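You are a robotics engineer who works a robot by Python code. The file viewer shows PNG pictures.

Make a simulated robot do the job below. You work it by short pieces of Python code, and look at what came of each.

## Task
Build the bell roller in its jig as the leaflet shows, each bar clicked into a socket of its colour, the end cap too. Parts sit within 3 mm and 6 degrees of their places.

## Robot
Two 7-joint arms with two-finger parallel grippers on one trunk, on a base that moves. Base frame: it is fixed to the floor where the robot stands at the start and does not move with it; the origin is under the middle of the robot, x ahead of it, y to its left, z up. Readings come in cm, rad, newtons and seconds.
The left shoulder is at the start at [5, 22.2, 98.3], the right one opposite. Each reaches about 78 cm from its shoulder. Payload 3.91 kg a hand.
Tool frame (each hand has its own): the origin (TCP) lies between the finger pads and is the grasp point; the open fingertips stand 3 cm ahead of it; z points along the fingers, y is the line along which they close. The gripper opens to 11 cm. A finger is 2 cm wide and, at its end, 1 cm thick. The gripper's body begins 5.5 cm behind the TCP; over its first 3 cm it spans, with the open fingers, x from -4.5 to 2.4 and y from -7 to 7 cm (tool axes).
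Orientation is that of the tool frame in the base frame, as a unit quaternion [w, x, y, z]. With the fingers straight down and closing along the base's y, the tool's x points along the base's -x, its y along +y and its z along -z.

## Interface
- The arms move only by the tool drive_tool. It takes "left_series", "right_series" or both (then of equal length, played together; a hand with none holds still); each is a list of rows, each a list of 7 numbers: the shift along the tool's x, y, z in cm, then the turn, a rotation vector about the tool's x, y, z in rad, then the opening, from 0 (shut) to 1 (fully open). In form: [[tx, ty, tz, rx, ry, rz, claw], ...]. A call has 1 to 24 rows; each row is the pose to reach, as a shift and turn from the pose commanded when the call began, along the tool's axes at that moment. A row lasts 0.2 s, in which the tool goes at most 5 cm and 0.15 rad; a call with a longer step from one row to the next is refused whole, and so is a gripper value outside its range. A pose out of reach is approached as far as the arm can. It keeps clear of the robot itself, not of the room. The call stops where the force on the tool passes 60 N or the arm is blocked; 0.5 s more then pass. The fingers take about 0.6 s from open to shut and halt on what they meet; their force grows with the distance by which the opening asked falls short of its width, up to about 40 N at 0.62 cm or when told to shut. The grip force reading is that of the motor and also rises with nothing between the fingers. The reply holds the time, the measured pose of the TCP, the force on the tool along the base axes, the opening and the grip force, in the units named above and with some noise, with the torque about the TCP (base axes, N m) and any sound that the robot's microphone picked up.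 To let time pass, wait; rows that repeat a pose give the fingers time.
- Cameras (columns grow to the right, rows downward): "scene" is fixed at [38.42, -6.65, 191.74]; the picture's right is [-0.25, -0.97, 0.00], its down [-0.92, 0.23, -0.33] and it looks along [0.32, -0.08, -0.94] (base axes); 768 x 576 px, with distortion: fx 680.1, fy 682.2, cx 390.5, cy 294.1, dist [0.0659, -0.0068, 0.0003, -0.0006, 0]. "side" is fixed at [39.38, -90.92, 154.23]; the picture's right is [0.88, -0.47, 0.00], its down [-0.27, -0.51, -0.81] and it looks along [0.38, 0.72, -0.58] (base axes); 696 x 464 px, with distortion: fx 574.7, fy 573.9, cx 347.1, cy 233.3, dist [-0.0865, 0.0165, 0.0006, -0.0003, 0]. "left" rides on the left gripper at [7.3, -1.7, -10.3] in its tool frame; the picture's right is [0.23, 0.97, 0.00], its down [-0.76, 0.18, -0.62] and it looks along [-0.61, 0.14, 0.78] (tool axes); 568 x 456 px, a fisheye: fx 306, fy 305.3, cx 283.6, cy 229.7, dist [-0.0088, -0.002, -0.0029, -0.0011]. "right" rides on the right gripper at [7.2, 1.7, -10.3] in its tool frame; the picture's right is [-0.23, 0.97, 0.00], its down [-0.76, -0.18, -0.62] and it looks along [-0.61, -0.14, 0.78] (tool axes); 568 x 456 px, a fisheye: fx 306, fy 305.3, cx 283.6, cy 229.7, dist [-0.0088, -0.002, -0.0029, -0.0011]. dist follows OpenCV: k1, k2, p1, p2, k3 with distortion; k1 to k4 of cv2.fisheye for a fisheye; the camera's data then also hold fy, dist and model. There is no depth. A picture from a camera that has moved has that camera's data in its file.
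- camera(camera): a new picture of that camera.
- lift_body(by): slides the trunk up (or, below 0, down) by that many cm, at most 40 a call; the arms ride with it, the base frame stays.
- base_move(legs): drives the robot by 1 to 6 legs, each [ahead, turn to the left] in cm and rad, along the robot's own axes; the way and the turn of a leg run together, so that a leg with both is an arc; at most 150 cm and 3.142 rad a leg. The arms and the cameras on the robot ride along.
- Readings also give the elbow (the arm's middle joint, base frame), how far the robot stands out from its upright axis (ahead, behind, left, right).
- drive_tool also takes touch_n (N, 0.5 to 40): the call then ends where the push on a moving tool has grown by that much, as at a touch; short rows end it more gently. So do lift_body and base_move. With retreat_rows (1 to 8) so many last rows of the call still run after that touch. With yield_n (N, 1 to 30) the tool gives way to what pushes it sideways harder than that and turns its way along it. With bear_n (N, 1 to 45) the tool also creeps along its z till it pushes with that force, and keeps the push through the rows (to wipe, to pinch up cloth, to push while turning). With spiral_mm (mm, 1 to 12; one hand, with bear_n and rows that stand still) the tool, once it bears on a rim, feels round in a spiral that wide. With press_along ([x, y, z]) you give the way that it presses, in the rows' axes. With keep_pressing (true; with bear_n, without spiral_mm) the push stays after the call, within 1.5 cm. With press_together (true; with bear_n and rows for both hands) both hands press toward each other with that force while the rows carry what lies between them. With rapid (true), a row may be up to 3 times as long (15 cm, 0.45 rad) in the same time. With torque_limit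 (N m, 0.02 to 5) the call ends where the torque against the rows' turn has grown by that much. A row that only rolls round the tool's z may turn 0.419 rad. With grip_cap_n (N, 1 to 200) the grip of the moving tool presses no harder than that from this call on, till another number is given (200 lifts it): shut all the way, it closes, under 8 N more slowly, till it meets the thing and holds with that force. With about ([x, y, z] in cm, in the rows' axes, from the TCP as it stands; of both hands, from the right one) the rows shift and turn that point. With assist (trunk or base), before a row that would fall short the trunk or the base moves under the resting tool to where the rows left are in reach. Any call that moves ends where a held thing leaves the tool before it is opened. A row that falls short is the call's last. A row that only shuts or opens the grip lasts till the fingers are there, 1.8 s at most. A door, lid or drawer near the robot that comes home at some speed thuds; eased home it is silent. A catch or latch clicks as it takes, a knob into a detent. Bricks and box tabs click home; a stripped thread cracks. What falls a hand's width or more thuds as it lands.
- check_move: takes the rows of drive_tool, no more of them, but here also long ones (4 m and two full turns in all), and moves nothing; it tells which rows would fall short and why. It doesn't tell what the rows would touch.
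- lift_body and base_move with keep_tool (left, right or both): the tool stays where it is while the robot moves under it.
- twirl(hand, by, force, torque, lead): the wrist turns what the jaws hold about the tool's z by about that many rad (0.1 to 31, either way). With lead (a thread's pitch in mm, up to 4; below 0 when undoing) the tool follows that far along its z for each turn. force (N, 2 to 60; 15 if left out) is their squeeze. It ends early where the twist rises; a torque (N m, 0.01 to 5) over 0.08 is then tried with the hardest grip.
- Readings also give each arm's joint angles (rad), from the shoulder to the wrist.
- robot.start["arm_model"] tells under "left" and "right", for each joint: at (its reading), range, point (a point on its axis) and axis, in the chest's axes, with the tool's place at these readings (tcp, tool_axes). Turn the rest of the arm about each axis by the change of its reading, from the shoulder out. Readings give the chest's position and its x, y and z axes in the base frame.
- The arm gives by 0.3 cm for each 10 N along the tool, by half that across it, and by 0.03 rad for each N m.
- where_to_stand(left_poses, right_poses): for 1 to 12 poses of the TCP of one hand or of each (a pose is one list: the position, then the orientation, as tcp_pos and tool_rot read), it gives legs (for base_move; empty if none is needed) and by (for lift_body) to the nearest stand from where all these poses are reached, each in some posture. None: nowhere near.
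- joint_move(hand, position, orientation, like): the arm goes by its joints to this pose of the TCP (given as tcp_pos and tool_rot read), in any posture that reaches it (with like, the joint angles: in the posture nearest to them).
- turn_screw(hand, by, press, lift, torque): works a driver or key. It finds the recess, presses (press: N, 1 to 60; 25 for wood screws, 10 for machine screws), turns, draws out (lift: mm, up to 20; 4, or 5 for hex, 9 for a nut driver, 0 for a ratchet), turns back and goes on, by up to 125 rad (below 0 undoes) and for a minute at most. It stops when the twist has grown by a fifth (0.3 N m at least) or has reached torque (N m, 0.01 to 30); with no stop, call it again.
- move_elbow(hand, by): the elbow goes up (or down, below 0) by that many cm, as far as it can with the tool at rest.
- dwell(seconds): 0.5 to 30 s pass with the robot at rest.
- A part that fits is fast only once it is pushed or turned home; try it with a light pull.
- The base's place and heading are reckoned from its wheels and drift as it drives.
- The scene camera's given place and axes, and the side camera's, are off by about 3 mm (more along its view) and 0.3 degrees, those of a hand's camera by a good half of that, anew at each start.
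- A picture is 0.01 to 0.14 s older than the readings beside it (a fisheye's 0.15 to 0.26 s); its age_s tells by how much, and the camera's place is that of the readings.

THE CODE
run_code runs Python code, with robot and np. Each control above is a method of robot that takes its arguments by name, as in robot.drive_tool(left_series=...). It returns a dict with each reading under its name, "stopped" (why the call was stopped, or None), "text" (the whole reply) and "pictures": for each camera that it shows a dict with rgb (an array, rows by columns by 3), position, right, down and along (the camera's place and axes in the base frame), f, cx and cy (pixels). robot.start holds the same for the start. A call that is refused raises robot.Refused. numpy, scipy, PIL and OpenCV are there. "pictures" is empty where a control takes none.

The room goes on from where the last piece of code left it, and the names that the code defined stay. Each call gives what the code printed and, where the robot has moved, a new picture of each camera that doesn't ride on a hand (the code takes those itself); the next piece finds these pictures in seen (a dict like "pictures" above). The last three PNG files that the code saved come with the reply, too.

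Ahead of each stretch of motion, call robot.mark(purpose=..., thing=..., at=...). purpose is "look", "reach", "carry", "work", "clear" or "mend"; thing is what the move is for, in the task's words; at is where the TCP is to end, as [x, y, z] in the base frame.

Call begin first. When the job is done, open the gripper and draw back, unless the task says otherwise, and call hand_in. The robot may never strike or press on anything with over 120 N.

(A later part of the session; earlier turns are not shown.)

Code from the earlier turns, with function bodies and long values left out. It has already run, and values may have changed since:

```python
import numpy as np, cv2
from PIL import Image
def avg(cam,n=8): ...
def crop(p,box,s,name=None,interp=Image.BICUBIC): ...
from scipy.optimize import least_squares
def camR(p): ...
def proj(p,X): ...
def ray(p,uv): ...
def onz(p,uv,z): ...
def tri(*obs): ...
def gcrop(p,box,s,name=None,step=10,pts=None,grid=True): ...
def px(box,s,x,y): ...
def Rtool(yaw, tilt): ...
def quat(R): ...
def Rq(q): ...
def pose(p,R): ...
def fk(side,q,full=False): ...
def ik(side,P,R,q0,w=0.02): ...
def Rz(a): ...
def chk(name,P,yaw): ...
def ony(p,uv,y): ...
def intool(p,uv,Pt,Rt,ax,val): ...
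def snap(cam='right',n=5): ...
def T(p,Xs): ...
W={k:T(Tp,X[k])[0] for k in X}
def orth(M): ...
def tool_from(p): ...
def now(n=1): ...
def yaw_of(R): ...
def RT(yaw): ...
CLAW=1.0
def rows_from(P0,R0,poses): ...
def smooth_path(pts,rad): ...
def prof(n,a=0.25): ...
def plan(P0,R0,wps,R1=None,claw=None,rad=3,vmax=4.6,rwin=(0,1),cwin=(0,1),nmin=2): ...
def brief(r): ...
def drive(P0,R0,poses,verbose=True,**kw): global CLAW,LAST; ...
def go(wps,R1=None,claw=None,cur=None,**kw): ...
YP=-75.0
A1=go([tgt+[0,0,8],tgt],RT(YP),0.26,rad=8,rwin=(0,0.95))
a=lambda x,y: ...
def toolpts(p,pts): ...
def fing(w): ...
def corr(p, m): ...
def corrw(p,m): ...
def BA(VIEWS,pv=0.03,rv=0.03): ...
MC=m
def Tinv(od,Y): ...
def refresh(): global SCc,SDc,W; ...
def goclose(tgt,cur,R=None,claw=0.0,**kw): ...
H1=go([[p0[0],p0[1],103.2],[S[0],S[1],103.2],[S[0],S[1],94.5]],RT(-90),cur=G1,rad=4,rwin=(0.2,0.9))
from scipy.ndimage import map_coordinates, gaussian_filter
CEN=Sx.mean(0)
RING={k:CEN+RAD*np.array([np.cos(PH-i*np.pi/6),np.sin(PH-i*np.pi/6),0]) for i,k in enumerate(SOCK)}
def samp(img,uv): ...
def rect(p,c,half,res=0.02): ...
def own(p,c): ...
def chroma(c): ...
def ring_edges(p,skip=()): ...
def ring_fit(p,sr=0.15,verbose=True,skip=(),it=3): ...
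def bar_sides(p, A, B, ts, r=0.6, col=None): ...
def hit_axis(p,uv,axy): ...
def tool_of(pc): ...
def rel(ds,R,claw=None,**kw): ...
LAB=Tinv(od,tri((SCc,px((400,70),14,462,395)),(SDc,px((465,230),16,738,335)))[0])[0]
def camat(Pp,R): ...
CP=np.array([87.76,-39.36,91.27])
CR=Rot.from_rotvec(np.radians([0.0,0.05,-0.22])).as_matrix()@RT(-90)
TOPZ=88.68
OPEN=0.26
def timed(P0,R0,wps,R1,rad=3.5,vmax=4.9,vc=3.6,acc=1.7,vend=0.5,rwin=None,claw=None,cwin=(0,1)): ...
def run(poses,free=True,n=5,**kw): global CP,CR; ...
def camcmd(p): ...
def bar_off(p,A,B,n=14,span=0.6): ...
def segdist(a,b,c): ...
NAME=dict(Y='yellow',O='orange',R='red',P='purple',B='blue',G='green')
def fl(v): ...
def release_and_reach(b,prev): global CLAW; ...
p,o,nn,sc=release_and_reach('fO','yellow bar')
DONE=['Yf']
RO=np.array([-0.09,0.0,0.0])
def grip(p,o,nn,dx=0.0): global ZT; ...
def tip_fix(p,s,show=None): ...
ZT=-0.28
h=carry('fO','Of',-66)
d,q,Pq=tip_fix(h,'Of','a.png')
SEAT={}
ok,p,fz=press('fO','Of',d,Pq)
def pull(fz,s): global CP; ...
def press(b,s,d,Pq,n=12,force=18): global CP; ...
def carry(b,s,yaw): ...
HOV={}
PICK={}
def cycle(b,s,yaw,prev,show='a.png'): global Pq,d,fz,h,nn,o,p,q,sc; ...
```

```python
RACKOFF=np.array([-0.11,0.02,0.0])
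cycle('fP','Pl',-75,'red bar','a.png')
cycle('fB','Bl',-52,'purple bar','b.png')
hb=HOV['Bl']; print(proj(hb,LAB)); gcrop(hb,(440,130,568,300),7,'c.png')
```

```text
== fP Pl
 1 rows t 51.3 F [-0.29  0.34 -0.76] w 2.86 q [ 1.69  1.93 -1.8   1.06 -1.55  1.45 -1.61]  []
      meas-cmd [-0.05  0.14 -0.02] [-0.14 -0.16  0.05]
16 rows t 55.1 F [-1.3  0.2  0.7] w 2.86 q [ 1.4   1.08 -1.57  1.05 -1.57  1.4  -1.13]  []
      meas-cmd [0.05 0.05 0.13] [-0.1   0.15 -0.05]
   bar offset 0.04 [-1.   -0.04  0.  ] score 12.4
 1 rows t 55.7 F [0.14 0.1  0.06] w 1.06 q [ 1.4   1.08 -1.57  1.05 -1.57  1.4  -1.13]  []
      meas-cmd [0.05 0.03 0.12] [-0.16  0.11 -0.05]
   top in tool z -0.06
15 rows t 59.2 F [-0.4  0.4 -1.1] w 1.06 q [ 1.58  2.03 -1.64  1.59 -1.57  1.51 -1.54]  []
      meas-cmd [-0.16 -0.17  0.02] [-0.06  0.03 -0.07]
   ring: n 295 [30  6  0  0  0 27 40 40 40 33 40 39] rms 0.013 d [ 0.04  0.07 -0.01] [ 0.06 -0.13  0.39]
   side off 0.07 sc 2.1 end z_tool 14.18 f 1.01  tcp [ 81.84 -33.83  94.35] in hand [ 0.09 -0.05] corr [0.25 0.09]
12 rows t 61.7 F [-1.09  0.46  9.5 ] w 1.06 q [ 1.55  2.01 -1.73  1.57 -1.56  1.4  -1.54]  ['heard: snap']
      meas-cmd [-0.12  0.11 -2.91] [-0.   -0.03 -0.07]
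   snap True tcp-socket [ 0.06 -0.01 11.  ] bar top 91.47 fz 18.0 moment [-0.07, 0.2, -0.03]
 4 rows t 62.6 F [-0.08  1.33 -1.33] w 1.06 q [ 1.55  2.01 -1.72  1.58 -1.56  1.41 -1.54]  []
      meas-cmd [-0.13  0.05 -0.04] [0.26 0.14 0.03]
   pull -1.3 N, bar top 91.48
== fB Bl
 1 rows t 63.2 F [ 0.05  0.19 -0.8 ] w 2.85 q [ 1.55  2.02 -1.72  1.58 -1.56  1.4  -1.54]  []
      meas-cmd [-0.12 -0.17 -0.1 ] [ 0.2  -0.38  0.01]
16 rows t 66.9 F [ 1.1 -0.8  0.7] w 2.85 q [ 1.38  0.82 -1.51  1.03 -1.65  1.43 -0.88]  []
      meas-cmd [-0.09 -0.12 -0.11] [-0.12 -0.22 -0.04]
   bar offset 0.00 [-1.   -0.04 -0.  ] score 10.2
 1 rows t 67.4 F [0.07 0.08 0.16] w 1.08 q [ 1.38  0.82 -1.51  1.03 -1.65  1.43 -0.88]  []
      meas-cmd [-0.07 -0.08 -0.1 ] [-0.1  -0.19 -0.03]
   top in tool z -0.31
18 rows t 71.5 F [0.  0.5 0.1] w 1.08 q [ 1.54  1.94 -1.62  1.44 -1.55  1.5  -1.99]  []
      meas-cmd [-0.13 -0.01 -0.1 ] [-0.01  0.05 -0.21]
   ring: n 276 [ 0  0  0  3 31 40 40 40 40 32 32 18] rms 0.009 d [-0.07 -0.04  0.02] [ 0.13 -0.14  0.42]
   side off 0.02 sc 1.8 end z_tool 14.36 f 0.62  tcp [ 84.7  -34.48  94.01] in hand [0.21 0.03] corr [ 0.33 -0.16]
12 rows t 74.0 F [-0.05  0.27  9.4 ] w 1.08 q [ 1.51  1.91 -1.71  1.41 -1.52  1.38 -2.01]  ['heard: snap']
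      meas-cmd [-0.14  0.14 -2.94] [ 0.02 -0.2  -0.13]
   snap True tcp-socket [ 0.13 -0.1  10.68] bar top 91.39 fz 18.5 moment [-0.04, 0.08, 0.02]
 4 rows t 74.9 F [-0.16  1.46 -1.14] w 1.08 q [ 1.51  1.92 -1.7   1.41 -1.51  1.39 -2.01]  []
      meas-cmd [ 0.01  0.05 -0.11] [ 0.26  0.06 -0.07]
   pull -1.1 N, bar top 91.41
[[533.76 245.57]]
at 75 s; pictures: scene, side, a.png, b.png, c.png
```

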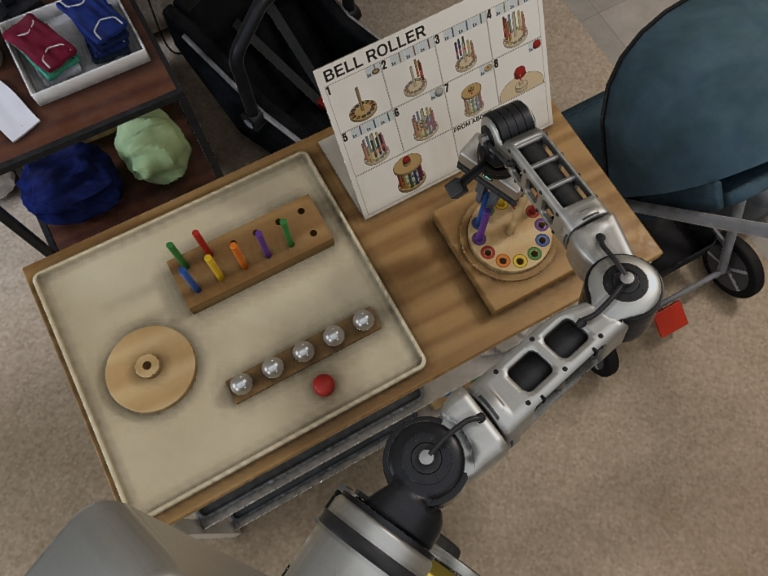

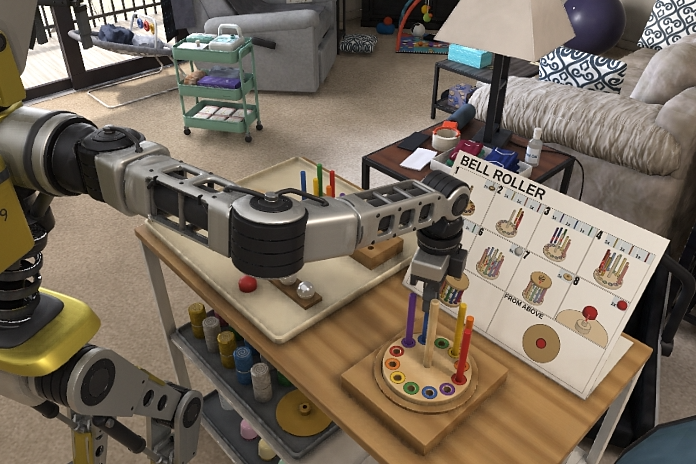

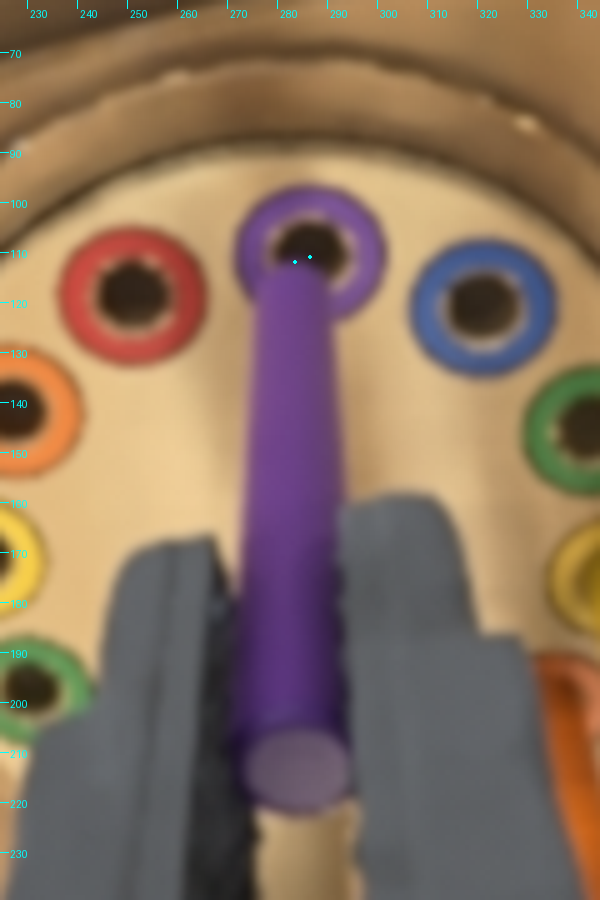

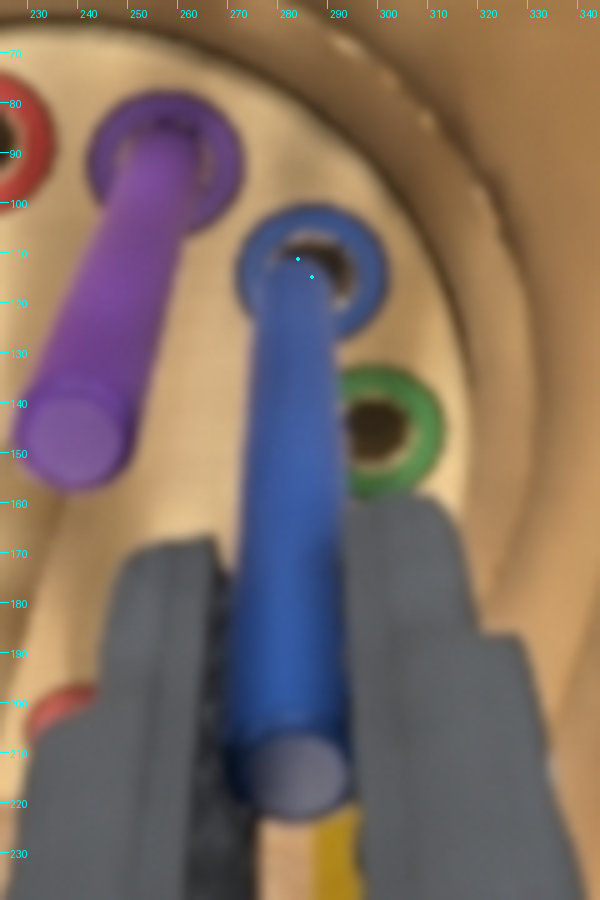

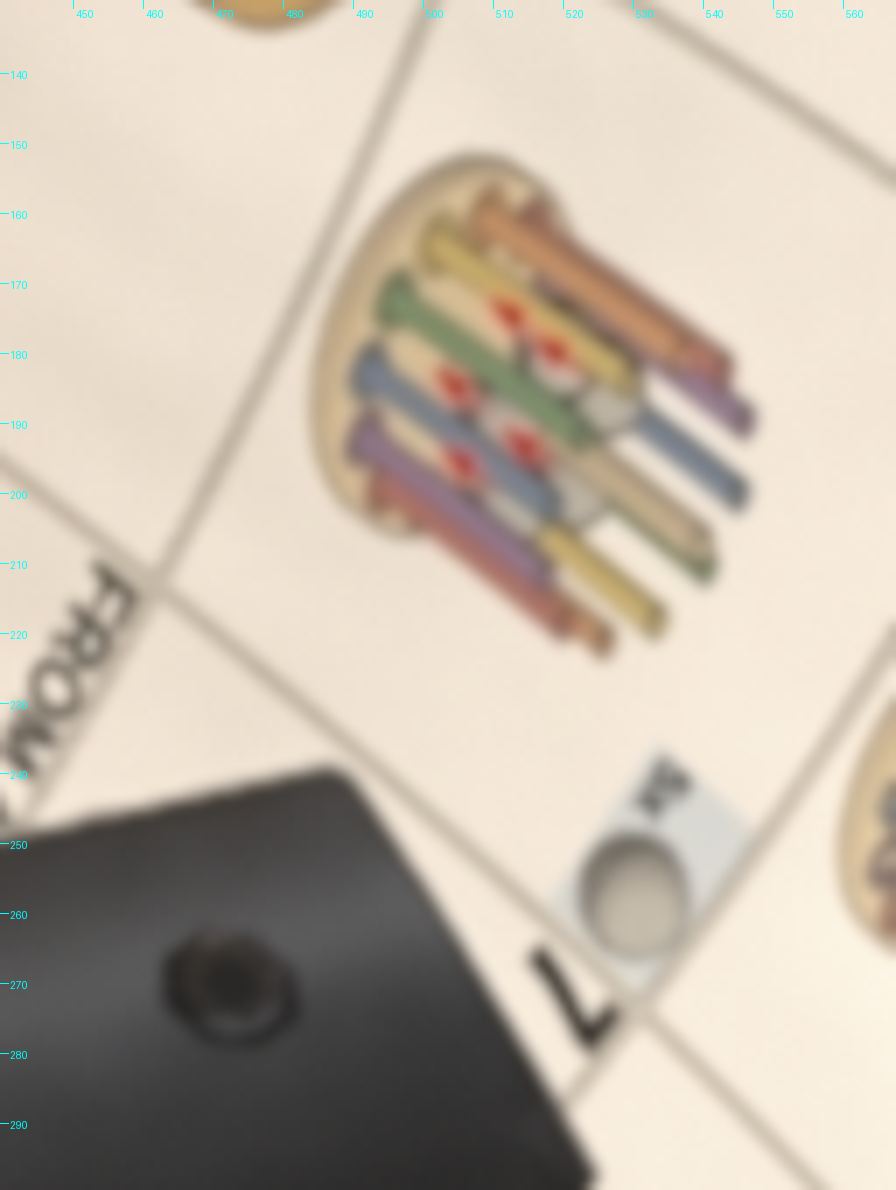

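```python
hb2=now(12)
ims=[]
for pp_ in(hb,hb2):
    c=proj(pp_,LAB)[0]; im=crop(pp_,(int(c[0])-22,int(c[1])-22,int(c[0])+23,int(c[1])+23),14).rotate(128,resample=Image.BICUBIC); ims.append(np.array(im))
Image.fromarray(np.hstack(ims)).save('c.png')
cycle('nG','Gl',-75,'blue bar','a.png')
```

```text
== nG Gl
 1 rows t 75.5 F [ 0.31  0.36 -0.72] w 2.85 q [ 1.51  1.92 -1.7   1.41 -1.51  1.39 -2.01]  []
      meas-cmd [-0.04 -0.08 -0.06] [ 0.29 -0.01 -0.12]
14 rows t 78.7 F [ 0.2 -0.9 -0.3] w 2.85 q [ 1.34  1.17 -1.51  1.41 -1.64  1.4  -0.86]  []
      meas-cmd [-0.02 -0.09 -0.09] [-0.1  -0.27  0.11]
   bar offset -0.06 [-1.   -0.04 -0.  ] score 9.3
 2 rows t 79.3 F [ 0.6 -0.2  1.2] w 1.09 q [ 1.34  1.17 -1.51  1.41 -1.64  1.41 -0.86]  []
      meas-cmd [-0.09  0.02  0.04] [-0.08 -0.28  0.06]
   top in tool z -0.23
16 rows t 83.0 F [0.3 0.1 0.1] w 1.09 q [ 1.64  1.88 -1.68  1.28 -1.58  1.53 -1.7 ]  []
      meas-cmd [-0.3  -0.01  0.01] [-0.07 -0.06  0.07]
   ring: n 285 [18  0  0 27 11 40 40 27 24 33 31 34] rms 0.016 d [ 0.21  0.02 -0.05] [-0.   -0.14  0.27]
   side off 0.01 sc 1.8 end z_tool 14.26 f 0.93  tcp [ 86.91 -36.62  94.15] in hand [0.15 0.02] corr [ 0.14 -0.07]
12 rows t 85.5 F [ 0.18 -0.61  9.92] w 1.09 q [ 1.61  1.85 -1.77  1.25 -1.53  1.42 -1.71]  ['heard: snap']
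      meas-cmd [ 0.    0.1  -2.96] [-0.06 -0.24  0.06]
   snap True tcp-socket [ 0.03 -0.05 10.82] bar top 91.46 fz 18.9 moment [-0.08, 0.15, 0.04]
 4 rows t 86.5 F [ 0.04  0.38 -2.3 ] w 1.09 q [ 1.61  1.86 -1.76  1.25 -1.54  1.42 -1.71]  []
      meas-cmd [ 0.01  0.09 -0.13] [-0.02 -0.12  0.08]
   pull -2.3 N, bar top 91.49
at 87 s; pictures: scene, side, c.png, a.png
```

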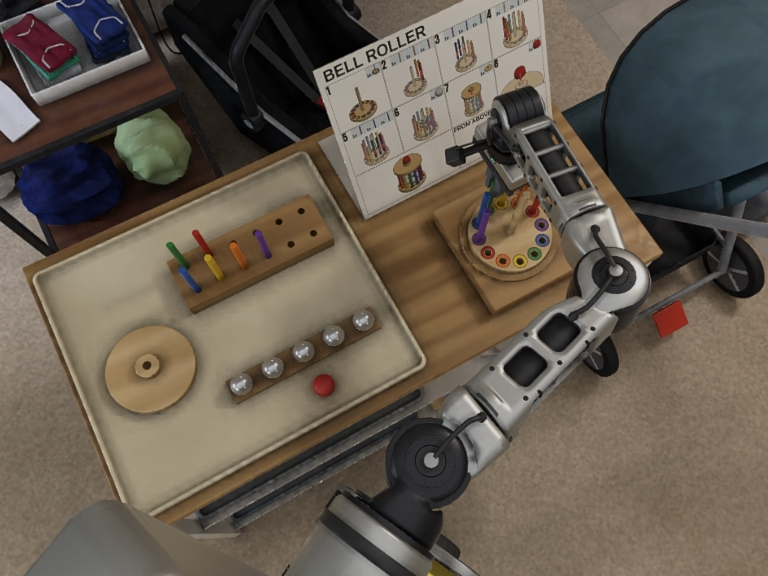

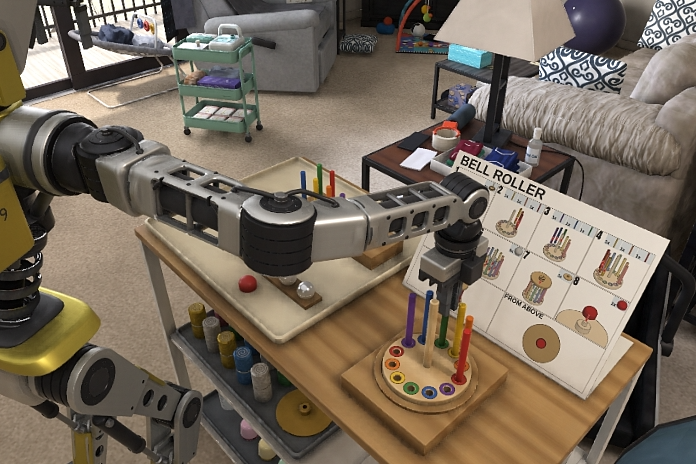

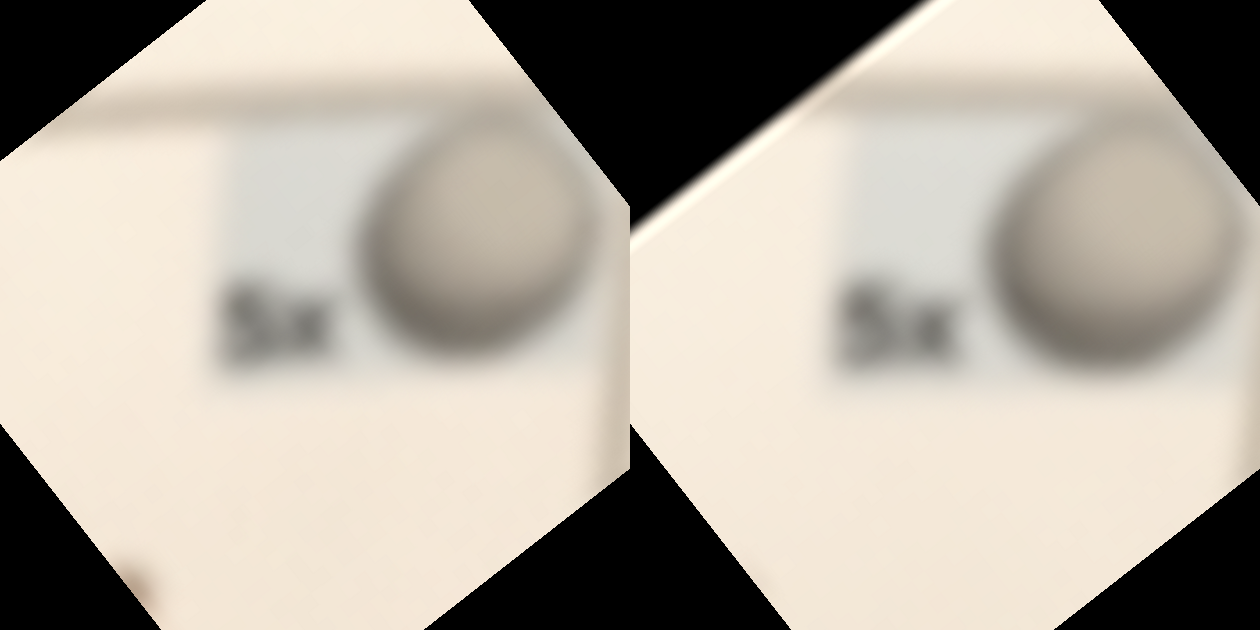

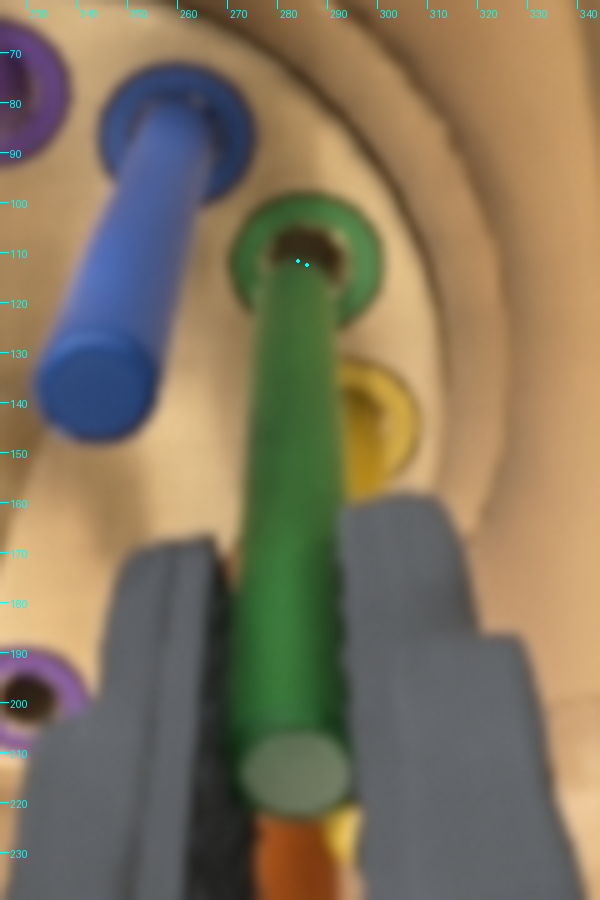

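```python
RO=np.array([0.08,-0.05,0.0])
cycle('nY','Yn',-75,'green bar','a.png')
cycle('nO','On',-75,'yellow bar','b.png')
cycle('fR','Rl',-124,'orange bar','c.png')
```

```text
== nY Yn
 1 rows t 87.1 F [-0.17  0.05 -1.06] w 2.87 q [ 1.61  1.86 -1.76  1.25 -1.54  1.43 -1.71]  []
      meas-cmd [-0.1   0.03 -0.01] [-0.01 -0.13  0.08]
17 rows t 90.9 F [0.2 0.4 0.6] w 2.87 q [ 1.44  0.85 -1.62  1.31 -1.62  1.4  -0.62]  []
      meas-cmd [-0.25 -0.06 -0.14] [-0.1  -0.1   0.11]
   bar offset -0.29 [-1.   -0.04 -0.  ] score 4.2
 2 rows t 91.5 F [-0.6  0.1 -0.1] w 1.08 q [ 1.44  0.84 -1.62  1.3  -1.62  1.41 -0.64]  []
      meas-cmd [-0.18  0.02  0.01] [-0.08 -0.07  0.06]
   top in tool z -0.28
19 rows t 95.7 F [0.2 0.7 0.2] w 1.08 q [ 1.55  2.24 -1.64  1.66 -1.57  1.48 -1.69]  []
      meas-cmd [ 0.01 -0.06 -0.04] [-0.1  -0.08  0.11]
   ring: n 280 [25 23  1 40 13 15 33 40 40 31  2 17] rms 0.016 d [ 0.13 -0.03  0.13] [-0.04 -0.07  0.24]
   side off 0.06 sc 1.6 end z_tool 14.30 f 0.89  tcp [ 76.44 -39.66  94.2 ] in hand [ 0.19 -0.02] corr [-0.14  0.02]
12 rows t 98.3 F [-0.33 -0.27 10.61] w 1.08 q [ 1.55  2.23 -1.74  1.65 -1.57  1.39 -1.69]  ['heard: snap']
      meas-cmd [-0.   -0.02 -2.81] [-0.01 -0.25  0.09]
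   snap True tcp-socket [ 0.04 -0.05 10.86] bar top 91.54 fz 15.6 moment [0.03, 0.11, -0.02]
 4 rows t 99.2 F [ 0.41  0.61 -1.37] w 1.08 q [ 1.55  2.24 -1.73  1.65 -1.57  1.39 -1.69]  []
      meas-cmd [ 0.1  -0.04  0.  ] [-0.05 -0.05  0.07]
   pull -1.4 N, bar top 91.55
== nO On
 1 rows t 99.8 F [ 0.14  0.34 -0.73] w 2.87 q [ 1.55  2.24 -1.73  1.65 -1.57  1.39 -1.69]  []
      meas-cmd [ 0.14 -0.02 -0.03] [-0.05 -0.04  0.07]
17 rows t 103.6 F [-0.3  0.2 -0.7] w 2.87 q [ 1.36  0.96 -1.49  1.36 -1.67  1.45 -0.7 ]  []
      meas-cmd [ 0.02 -0.04  0.  ] [-0.04  0.01  0.25]
   bar offset -0.01 [-1.   -0.04  0.  ] score 4.7
 1 rows t 104.2 F [0.15 0.34 0.22] w 1.06 q [ 1.36  0.96 -1.49  1.36 -1.67  1.45 -0.7 ]  []
      meas-cmd [ 0.01 -0.04  0.02] [-0.03  0.02  0.21]
   top in tool z -0.19
18 rows t 108.2 F [0.7 0.3 0. ] w 1.06 q [ 1.42  2.2  -1.58  1.71 -1.5   1.42 -1.6 ]  []
      meas-cmd [ 0.09 -0.04 -0.06] [-0.06 -0.07  0.2 ]
   ring: n 205 [18 32  0 15  0  0 17 33 40 33 17  0] rms 0.014 d [0.12 0.01 0.22] [ 0.   -0.05  0.14]
   side off 0.13 sc 2.1 end z_tool 14.50 f 0.90  tcp [ 77.35 -36.75  94.4 ] in hand [ 0.23 -0.08] corr [-0.2  -0.03]
12 rows t 110.9 F [-0.55  0.57 10.27] w 1.06 q [ 1.41  2.19 -1.68  1.7  -1.51  1.32 -1.6 ]  ['heard: snap']
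      meas-cmd [ 0.05  0.06 -2.86] [-0.03 -0.22  0.21]
   snap True tcp-socket [ 0.08 -0.09 10.95] bar top 91.54 fz 16.2 moment [0.02, 0.12, 0.03]
 4 rows t 111.8 F [ 0.1   0.18 -1.78] w 1.06 q [ 1.41  2.19 -1.67  1.71 -1.51  1.32 -1.59]  []
      meas-cmd [ 0.1  -0.01  0.11] [ 0.01 -0.05  0.15]
   pull -1.8 N, bar top 91.56
== fR Rl
 1 rows t 112.4 F [ 0.06  0.56 -0.82] w 2.88 q [ 1.41  2.19 -1.67  1.71 -1.51  1.33 -1.59]  []
      meas-cmd [0.15 0.05 0.06] [ 0.06 -0.1   0.11]
17 rows t 116.2 F [ 0.   0.5 -0.3] w 2.88 q [ 1.31  0.69 -1.33  0.97 -1.77  1.52 -0.85]  []
      meas-cmd [-0.1   0.01  0.28] [-0.04  0.    0.11]
   bar offset -0.10 [-1.   -0.04  0.  ] score 11.0
 2 rows t 116.9 F [ 0.2 -0.3  0.4] w 1.06 q [ 1.32  0.69 -1.33  0.95 -1.77  1.52 -0.86]  []
      meas-cmd [ 0.05 -0.1   0.19] [-0.03  0.02  0.15]
   top in tool z 0.06
19 rows t 121.2 F [0.8 0.1 0.2] w 1.06 q [ 1.38  2.12 -1.55  1.68 -1.48  1.42 -0.68]  []
      meas-cmd [ 0.26  0.1  -0.13] [ 0.19 -0.09 -0.08]
   ring: n 229 [ 8 16 14 26 20 20  0 14 21 33 31 26] rms 0.012 d [ 0.18 -0.02  0.18] [-0.22 -0.01  0.1 ]
   side off 0.11 sc 1.5 end z_tool 14.58 f 0.33  tcp [ 79.67 -34.48  94.47] in hand [ 0.18 -0.07] corr [-0.56 -0.15]
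Traceback (most recent call last):
  File "code35", line 5, in <module>
    cycle('fR','Rl',-124,'orange bar','c.png')
    ~~~~~^^^^^^^^^^^^^^^^^^^^^^^^^^^^^^^^^^^^^
  File "code32", line 38, in cycle
    d,q,Pq=tip_fix(h,s,show); assert np.linalg.norm(d)<0.5,'tip check'
                                     ^^^^^^^^^^^^^^^^^^^^^
AssertionError: tip check
at 121 s; pictures: scene, side, a.png, b.png, c.png
```

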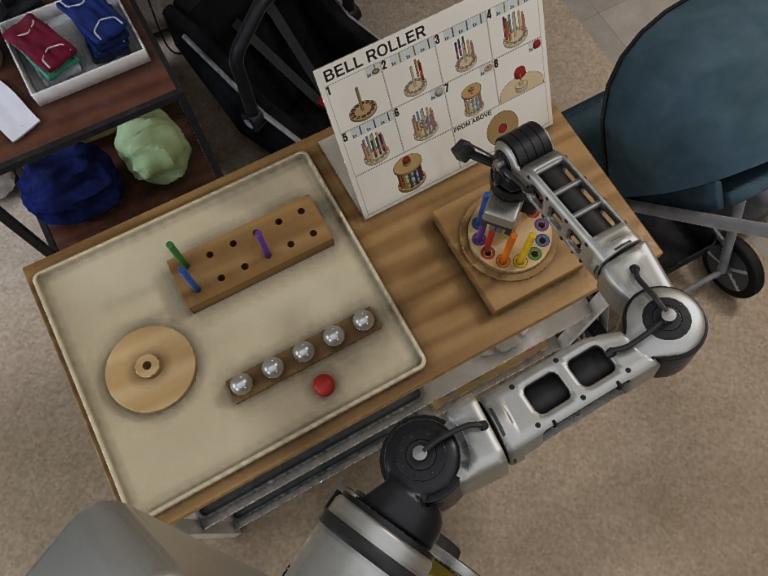

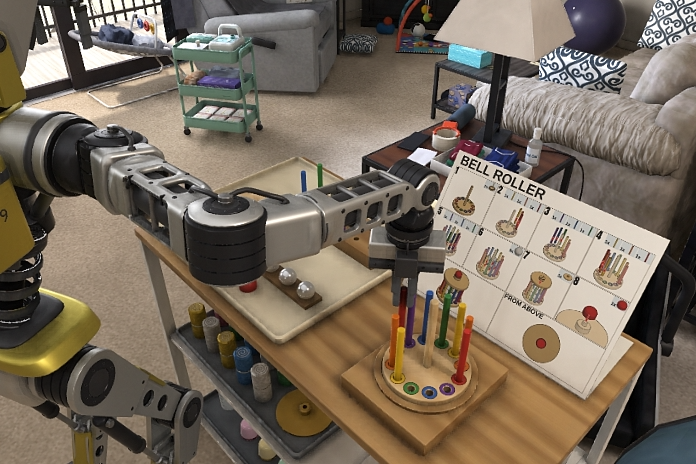

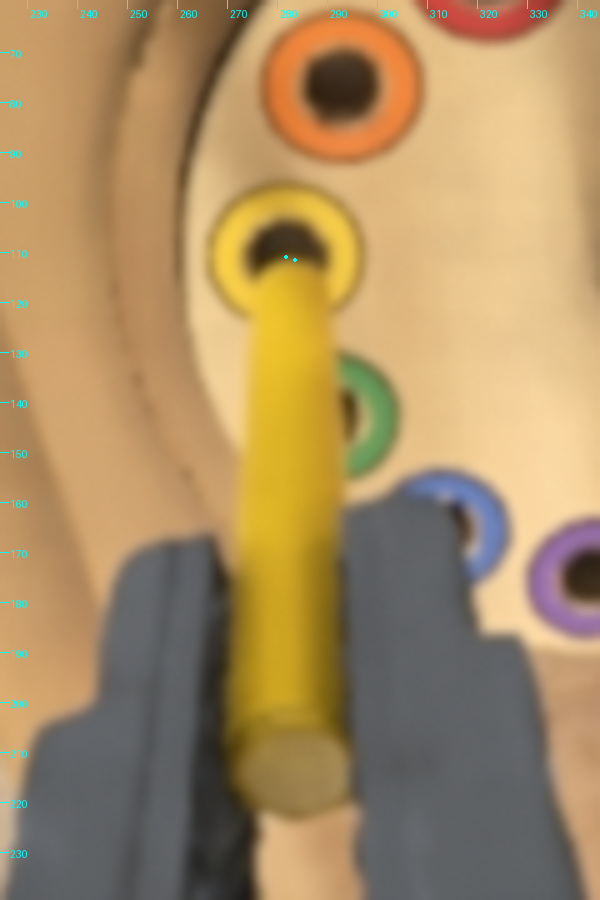

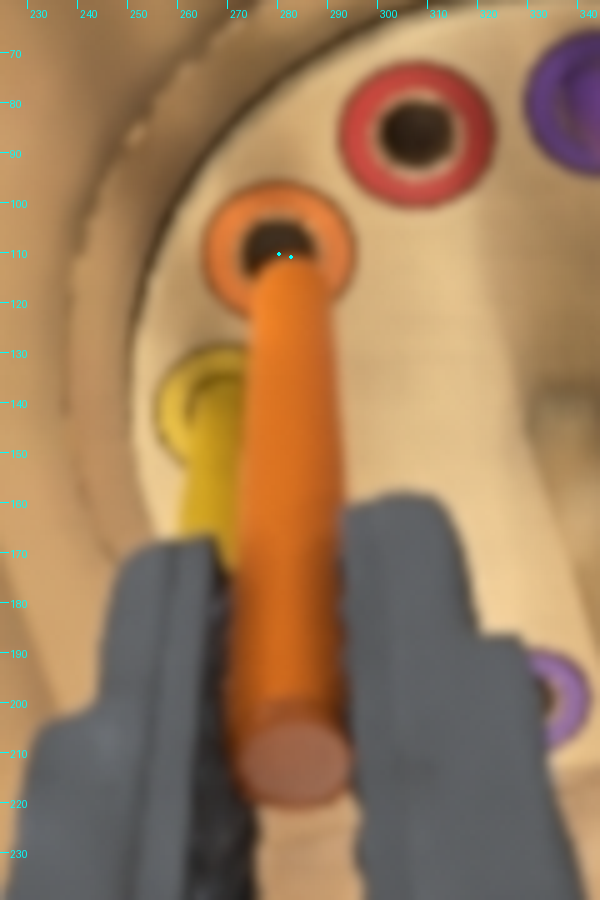

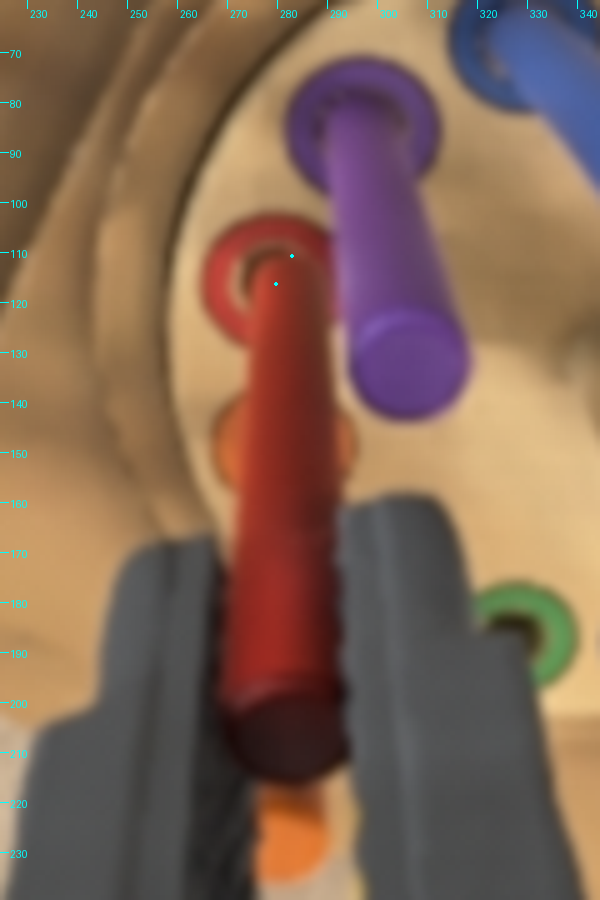

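```python
d=np.array([-0.58,-0.19])
ok,p,fz=press('fR','Rl',d,Pq); print(ok)
if ok: print(pull(fz,'Rl'))
```

```text
12 rows t 123.8 F [-1.36 -0.38 10.25] w 1.06 q [ 1.36  2.11 -1.64  1.69 -1.49  1.31 -0.68]  ['heard: snap']
      meas-cmd [ 0.12  0.15 -2.9 ] [ 0.2  -0.17 -0.16]
   snap True tcp-socket [-0.08 -0.18 11.08] bar top 91.43 fz 18.0 moment [-0.05, 0.12, 0.02]
True
 4 rows t 124.7 F [-0.24  0.07 -2.01] w 1.06 q [ 1.36  2.12 -1.63  1.69 -1.48  1.31 -0.68]  []
      meas-cmd [0.16 0.13 0.01] [ 0.32  0.05 -0.16]
   pull -2.0 N, bar top 91.43
True
at 125 s; pictures: scene, side
```

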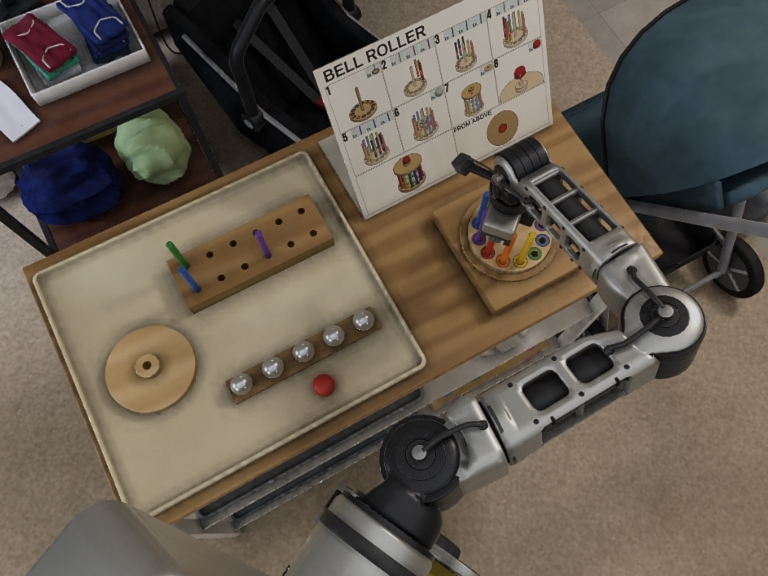

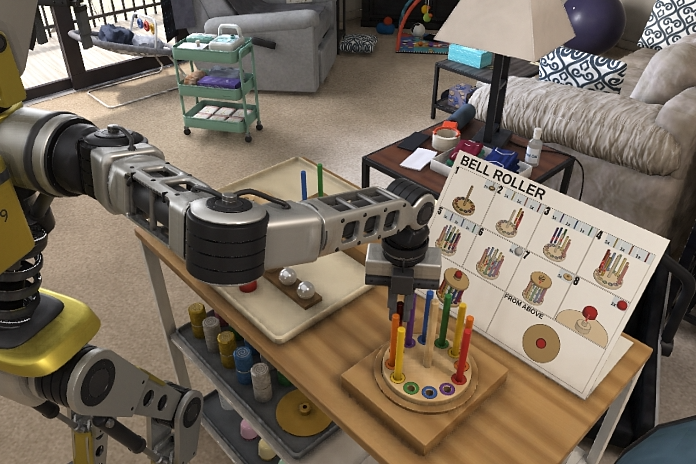

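```python
RO=np.array([-0.15,-0.1,0.0]); RACKOFF=np.array([-0.1,0.15,0.0])
cycle('nP','Pr',-124,'red bar','a.png')
RO=np.array([-0.05,-0.05,0.0]); RACKOFF=np.array([0.0,0.15,0.0])
cycle('nB','Br',-55,'purple bar','b.png')
cycle('fG','Gr',-86,'blue bar','c.png')
```

```text
== nP Pr
 1 rows t 125.3 F [-0.02 -0.41 -0.43] w 2.85 q [ 1.36  2.12 -1.63  1.69 -1.48  1.32 -0.68]  []
      meas-cmd [ 0.22  0.09 -0.05] [ 0.36 -0.05 -0.2 ]
15 rows t 128.7 F [ 0.3 -0.1  0.4] w 2.85 q [ 1.23  1.04 -1.32  1.36 -1.73  1.49 -0.79]  []
      meas-cmd [ 0.36  0.05 -0.09] [-0.16 -0.07 -0.32]
   bar offset 0.42 [-1.   -0.04 -0.  ] score 12.5
 2 rows t 129.4 F [ 0.8 -1.2  0.6] w 1.07 q [ 1.23  1.06 -1.32  1.39 -1.73  1.49 -0.77]  []
      meas-cmd [ 0.13 -0.05  0.06] [-0.18 -0.17 -0.26]
   top in tool z -0.22
20 rows t 133.8 F [ 0.4 -0.7 -0.1] w 1.07 q [ 1.29  2.02 -1.58  1.19 -1.35  1.38 -1.11]  []
      meas-cmd [ 0.14 -0.05 -0.21] [0.06 0.19 0.22]
   ring: n 298 [20 28 24 22 40 40 15 21 30 32 15 11] rms 0.013 d [ 0.26 -0.03  0.2 ] [-0.05 -0.02  0.21]
   side off 0.05 sc 1.9 end z_tool 13.84 f 0.85  tcp [ 82.29 -45.56  94.19] in hand [ 0.04 -0.04] corr [-0.13  0.25]
12 rows t 136.4 F [ 0.16 -0.23 10.37] w 1.07 q [ 1.3   2.01 -1.68  1.19 -1.32  1.28 -1.11]  ['heard: snap']
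      meas-cmd [ 0.07 -0.09 -2.86] [ 0.   -0.35  0.09]
   snap True tcp-socket [ 0.02  0.   10.86] bar top 91.49 fz 18.4 moment [0.0, 0.11, 0.06]
 4 rows t 137.3 F [-1.14  0.95 -2.02] w 1.07 q [ 1.29  2.01 -1.67  1.19 -1.32  1.29 -1.11]  []
      meas-cmd [ 0.2  -0.08 -0.07] [0.08 0.08 0.2 ]
   pull -2.0 N, bar top 91.49
== nB Br
 1 rows t 137.9 F [-0.14 -0.03 -1.15] w 2.87 q [ 1.29  2.01 -1.67  1.19 -1.32  1.29 -1.11]  []
      meas-cmd [ 0.24 -0.06  0.02] [0.17 0.15 0.18]
20 rows t 142.3 F [0.7 0.  0. ] w 2.87 q [ 1.24  0.68 -1.23  1.19 -1.86  1.59 -0.63]  []
      meas-cmd [ 0.23 -0.01  0.18] [-0.03 -0.18 -0.16]
   bar offset 0.44 [-1.   -0.04 -0.  ] score 14.0
 2 rows t 143.0 F [0.1 0.5 0.3] w 1.04 q [ 1.23  0.69 -1.23  1.22 -1.86  1.59 -0.61]  []
      meas-cmd [0.27 0.02 0.09] [-0.07 -0.11 -0.18]
   top in tool z -0.05
22 rows t 147.9 F [-0.6 -0.4 -0.4] w 1.04 q [ 1.32  2.14 -1.61  1.36 -1.38  1.36 -2.24]  []
      meas-cmd [ 0.1  -0.01 -0.23] [ 0.22  0.01 -0.35]
   ring: n 257 [12 16 31 33 31 20 14 13 12 18 30 27] rms 0.009 d [-0.03 -0.01  0.21] [ 0.   -0.08  0.15]
   side off 0.05 sc 1.9 end z_tool 13.96 f 0.98  tcp [ 79.23 -44.6   94.3 ] in hand [ 0.02 -0.05] corr [-0.01  0.07]
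12 rows t 150.4 F [-1.31  0.73  8.76] w 1.04 q [ 1.34  2.11 -1.71  1.34 -1.36  1.28 -2.25]  ['heard: snap']
      meas-cmd [-0.03  0.08 -2.97] [ 0.18 -0.01 -0.32]
   snap True tcp-socket [ 0.02  0.03 10.96] bar top 91.41 fz 17.9 moment [0.03, 0.16, 0.06]
 4 rows t 151.3 F [-0.73  0.45 -1.7 ] w 1.04 q [ 1.33  2.11 -1.7   1.35 -1.37  1.28 -2.24]  []
      meas-cmd [-0.    0.08 -0.13] [ 0.11  0.12 -0.21]
   pull -1.7 N, bar top 91.42
== fG Gr
 1 rows t 151.9 F [-0.41  0.8  -0.79] w 2.87 q [ 1.33  2.11 -1.69  1.35 -1.37  1.28 -2.24]  []
      meas-cmd [0.03 0.09 0.  ] [ 0.13  0.12 -0.2 ]
20 rows t 156.4 F [ 0.  -0.2  0.2] w 2.87 q [ 1.27  0.54 -1.18  0.85 -1.92  1.57 -0.84]  []
      meas-cmd [-0.1  -0.15  0.11] [-0.16 -0.22  0.13]
   bar offset 0.03 [-1.   -0.04 -0.  ] score 9.7
 1 rows t 156.9 F [-0.32 -0.02  0.13] w 1.07 q [ 1.27  0.54 -1.18  0.85 -1.92  1.57 -0.84]  []
      meas-cmd [-0.14 -0.    0.2 ] [-0.02 -0.17  0.11]
   top in tool z -0.03
21 rows t 161.6 F [ 0.9  0.  -0.7] w 1.07 q [ 1.49  2.22 -1.64  1.53 -1.52  1.45 -1.6 ]  []
      meas-cmd [-0.01  0.04 -0.18] [-0.09  0.23  0.12]
   ring: n 221 [23 16  2 32 28  8  8 27 22 12 17 26] rms 0.012 d [ 0.04 -0.01  0.04] [ 0.02 -0.07  0.07]
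   side off 0.06 sc 2.3 end z_tool 14.34 f 0.65  tcp [ 77.05 -42.41  94.24] in hand [ 0.13 -0.03] corr [ 0.09 -0.08]
12 rows t 164.2 F [-1.76  0.28  9.68] w 1.07 q [ 1.51  2.2  -1.74  1.51 -1.52  1.36 -1.6 ]  ['heard: snap']
      meas-cmd [-0.14  0.16 -2.95] [-0.05  0.17  0.14]
   snap True tcp-socket [ 0.1  -0.03 10.99] bar top 91.43 fz 15.8 moment [0.1, 0.13, 0.0]
 4 rows t 165.1 F [ 0.31  0.48 -2.06] w 1.07 q [ 1.5   2.2  -1.73  1.52 -1.52  1.36 -1.6 ]  []
      meas-cmd [-0.15  0.16 -0.21] [-0.05  0.15  0.14]
   pull -2.1 N, bar top 91.44
at 165 s; pictures: scene, side, a.png, b.png, c.png
```

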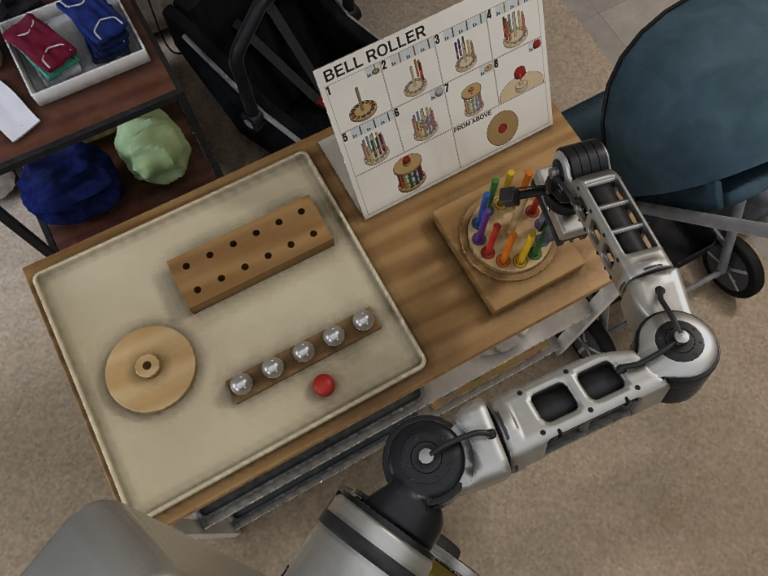

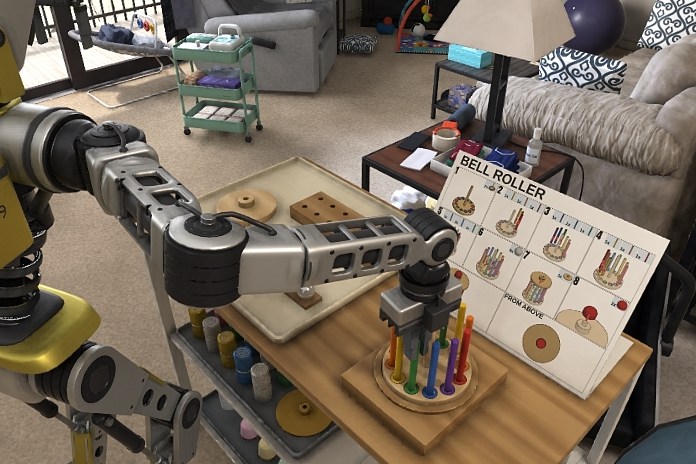

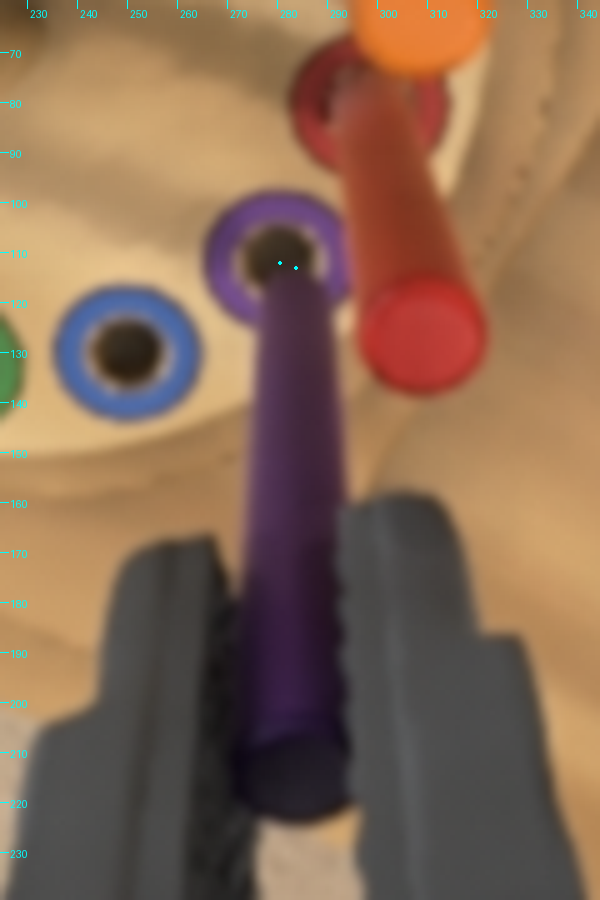

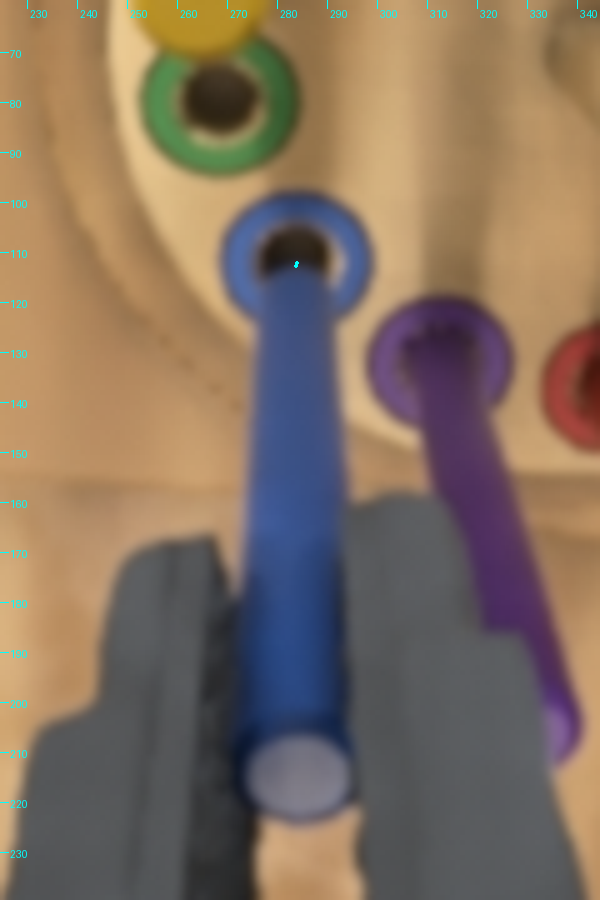

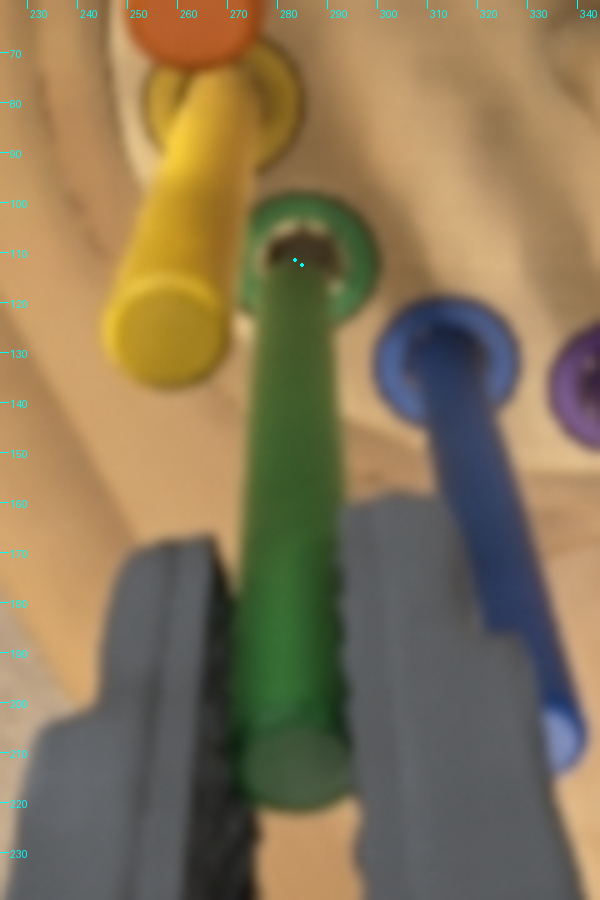

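```python
def sphere_fit(p,C0,r0,fixz=True,rfix=None,ang=None,span=0.55):
    C=np.array(C0,float); r=r0
    for it in range(3):
        v=C-p['position']; D=np.linalg.norm(v); v/=D; e1=np.cross(v,[0,0,1.]); e1/=np.linalg.norm(e1); e2=np.cross(v,e1)
        aa=np.arange(72)*2*np.pi/72; sp=span if it==0 else 0.25; rr=np.linspace(r-sp,r+sp,45); rays=[]
        for a_ in aa:
            dvec=np.cos(a_)*e1+np.sin(a_)*e2; pts=C+rr[:,None]*dvec; uv=proj(p,pts); c=samp(p['rgb'],uv)
            warm=(c[:,0]-c[:,2])/(c.sum(1)+10); g=np.gradient(gaussian_filter(warm,1.5)); i=np.argmax(g)
            if 2<i<42 and warm[-4:].mean()-warm[:4].mean()>0.035 and warm[:4].mean()<0.075: rays.append(ray(p,uv[i])[0])
        rays=np.array(rays)
        def f(x):
            Cc=np.r_[x[:2],C0[2]]; w=Cc-p['position']; dist=np.linalg.norm(np.cross(rays,w),axis=1); return np.r_[(dist-x[2])/0.03,(x[2]-r0)/(0.002 if rfix else 1)]
        s=least_squares(f,np.r_[C[:2],r],loss='cauchy'); C=np.r_[s.x[:2],C0[2]]; r=s.x[2]
    return C,r,len(rays),np.median(abs(s.fun))*0.03
for k in range(5): print(W['bell%d'%k],sphere_fit(corr(A1,MC),W['bell%d'%k],1.8))
print(W['cap'],W['hub'],W['disc'],W['brNR'],W['rackNRb'],W['axle'])
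BZ=2.2; BOPEN=0.47
def reach_bell(k,prev,first=False):
    g=W['bell%d'%k]+[-0.1,0.0,BZ]
    robot.mark(purpose="reach",thing="bell",at=fl(g))
    return run(timed(CP,CR,[[CP[0],CP[1],100.8],[g[0]+0.2*(CP[0]-g[0]),g[1]+0.2*(CP[1]-g[1]),98.0],[g[0],g[1],90],g],RT(YP),rad=[3,6,5],vc=3.9,rwin=(9,8),claw=BOPEN,cwin=(0.25,0.6)))
robot.mark(purpose="clear",thing="green bar",at=fl(CP))
run([(CP,CR,OPEN)],free=False,n=1)
pb=reach_bell(4,'green bar')
qb=camcmd(pb); C,rb,n_,res=sphere_fit(qb,W['bell4'],1.8); print(C,rb,n_,res,'in tool',CR.T@(C-CP))
gcrop(pb,(130,40,440,300),4,'a.png',pts=proj(qb,[C]))
```

```text
[66.67 11.98 78.21] (array([66.91, 12.  , 78.21]), np.float64(1.7828981278638294), 30, np.float64(0.020204133445022254))
[68.19  6.37 78.23] (array([68.94,  6.37, 78.23]), np.float64(2.119171457141077), 18, np.float64(0.016991472218460313))
[69.73  0.76 78.23] (array([69.48,  0.82, 78.23]), np.float64(1.8638952826673476), 6, np.float64(0.004204056026233305))
[71.25 -4.85 78.28] (array([71.54, -4.83, 78.28]), np.float64(1.7463441348273951), 32, np.float64(0.03522396774190595))
[ 72.81 -10.42  78.27] (array([ 72.48, -10.71,  78.27]), np.float64(1.3474907534970562), 42, np.float64(0.02066268563885032))
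[63.61 -1.37 76.61] [73.28 26.54 79.12] [73.22 26.67 77.1 ] [ 71.31 -13.35  76.76] [88.93 -8.52 75.99] [ 81.95 -39.51  94.79]
 1 rows t 165.7 F [-0.33  0.15 -1.13] w 2.88 q [ 1.5   2.2  -1.72  1.52 -1.52  1.36 -1.6 ]  []
      meas-cmd [-0.07  0.14 -0.1 ] [-0.06  0.13  0.1 ]
15 rows t 169.1 F [ 0.3  0.  -0.8] w 5.15 q [ 1.07  1.59 -1.69  2.08 -1.89  1.04 -0.52]  []
      meas-cmd [ 0.14  0.09 -0.16] [-0.15  0.07 -0.22]
[ 72.46 -10.04  78.27] 1.4859436120040408 36 0.03734347225217638 in tool [ 0.43 -0.17  2.17]
at 169 s; pictures: scene, side, a.png
```

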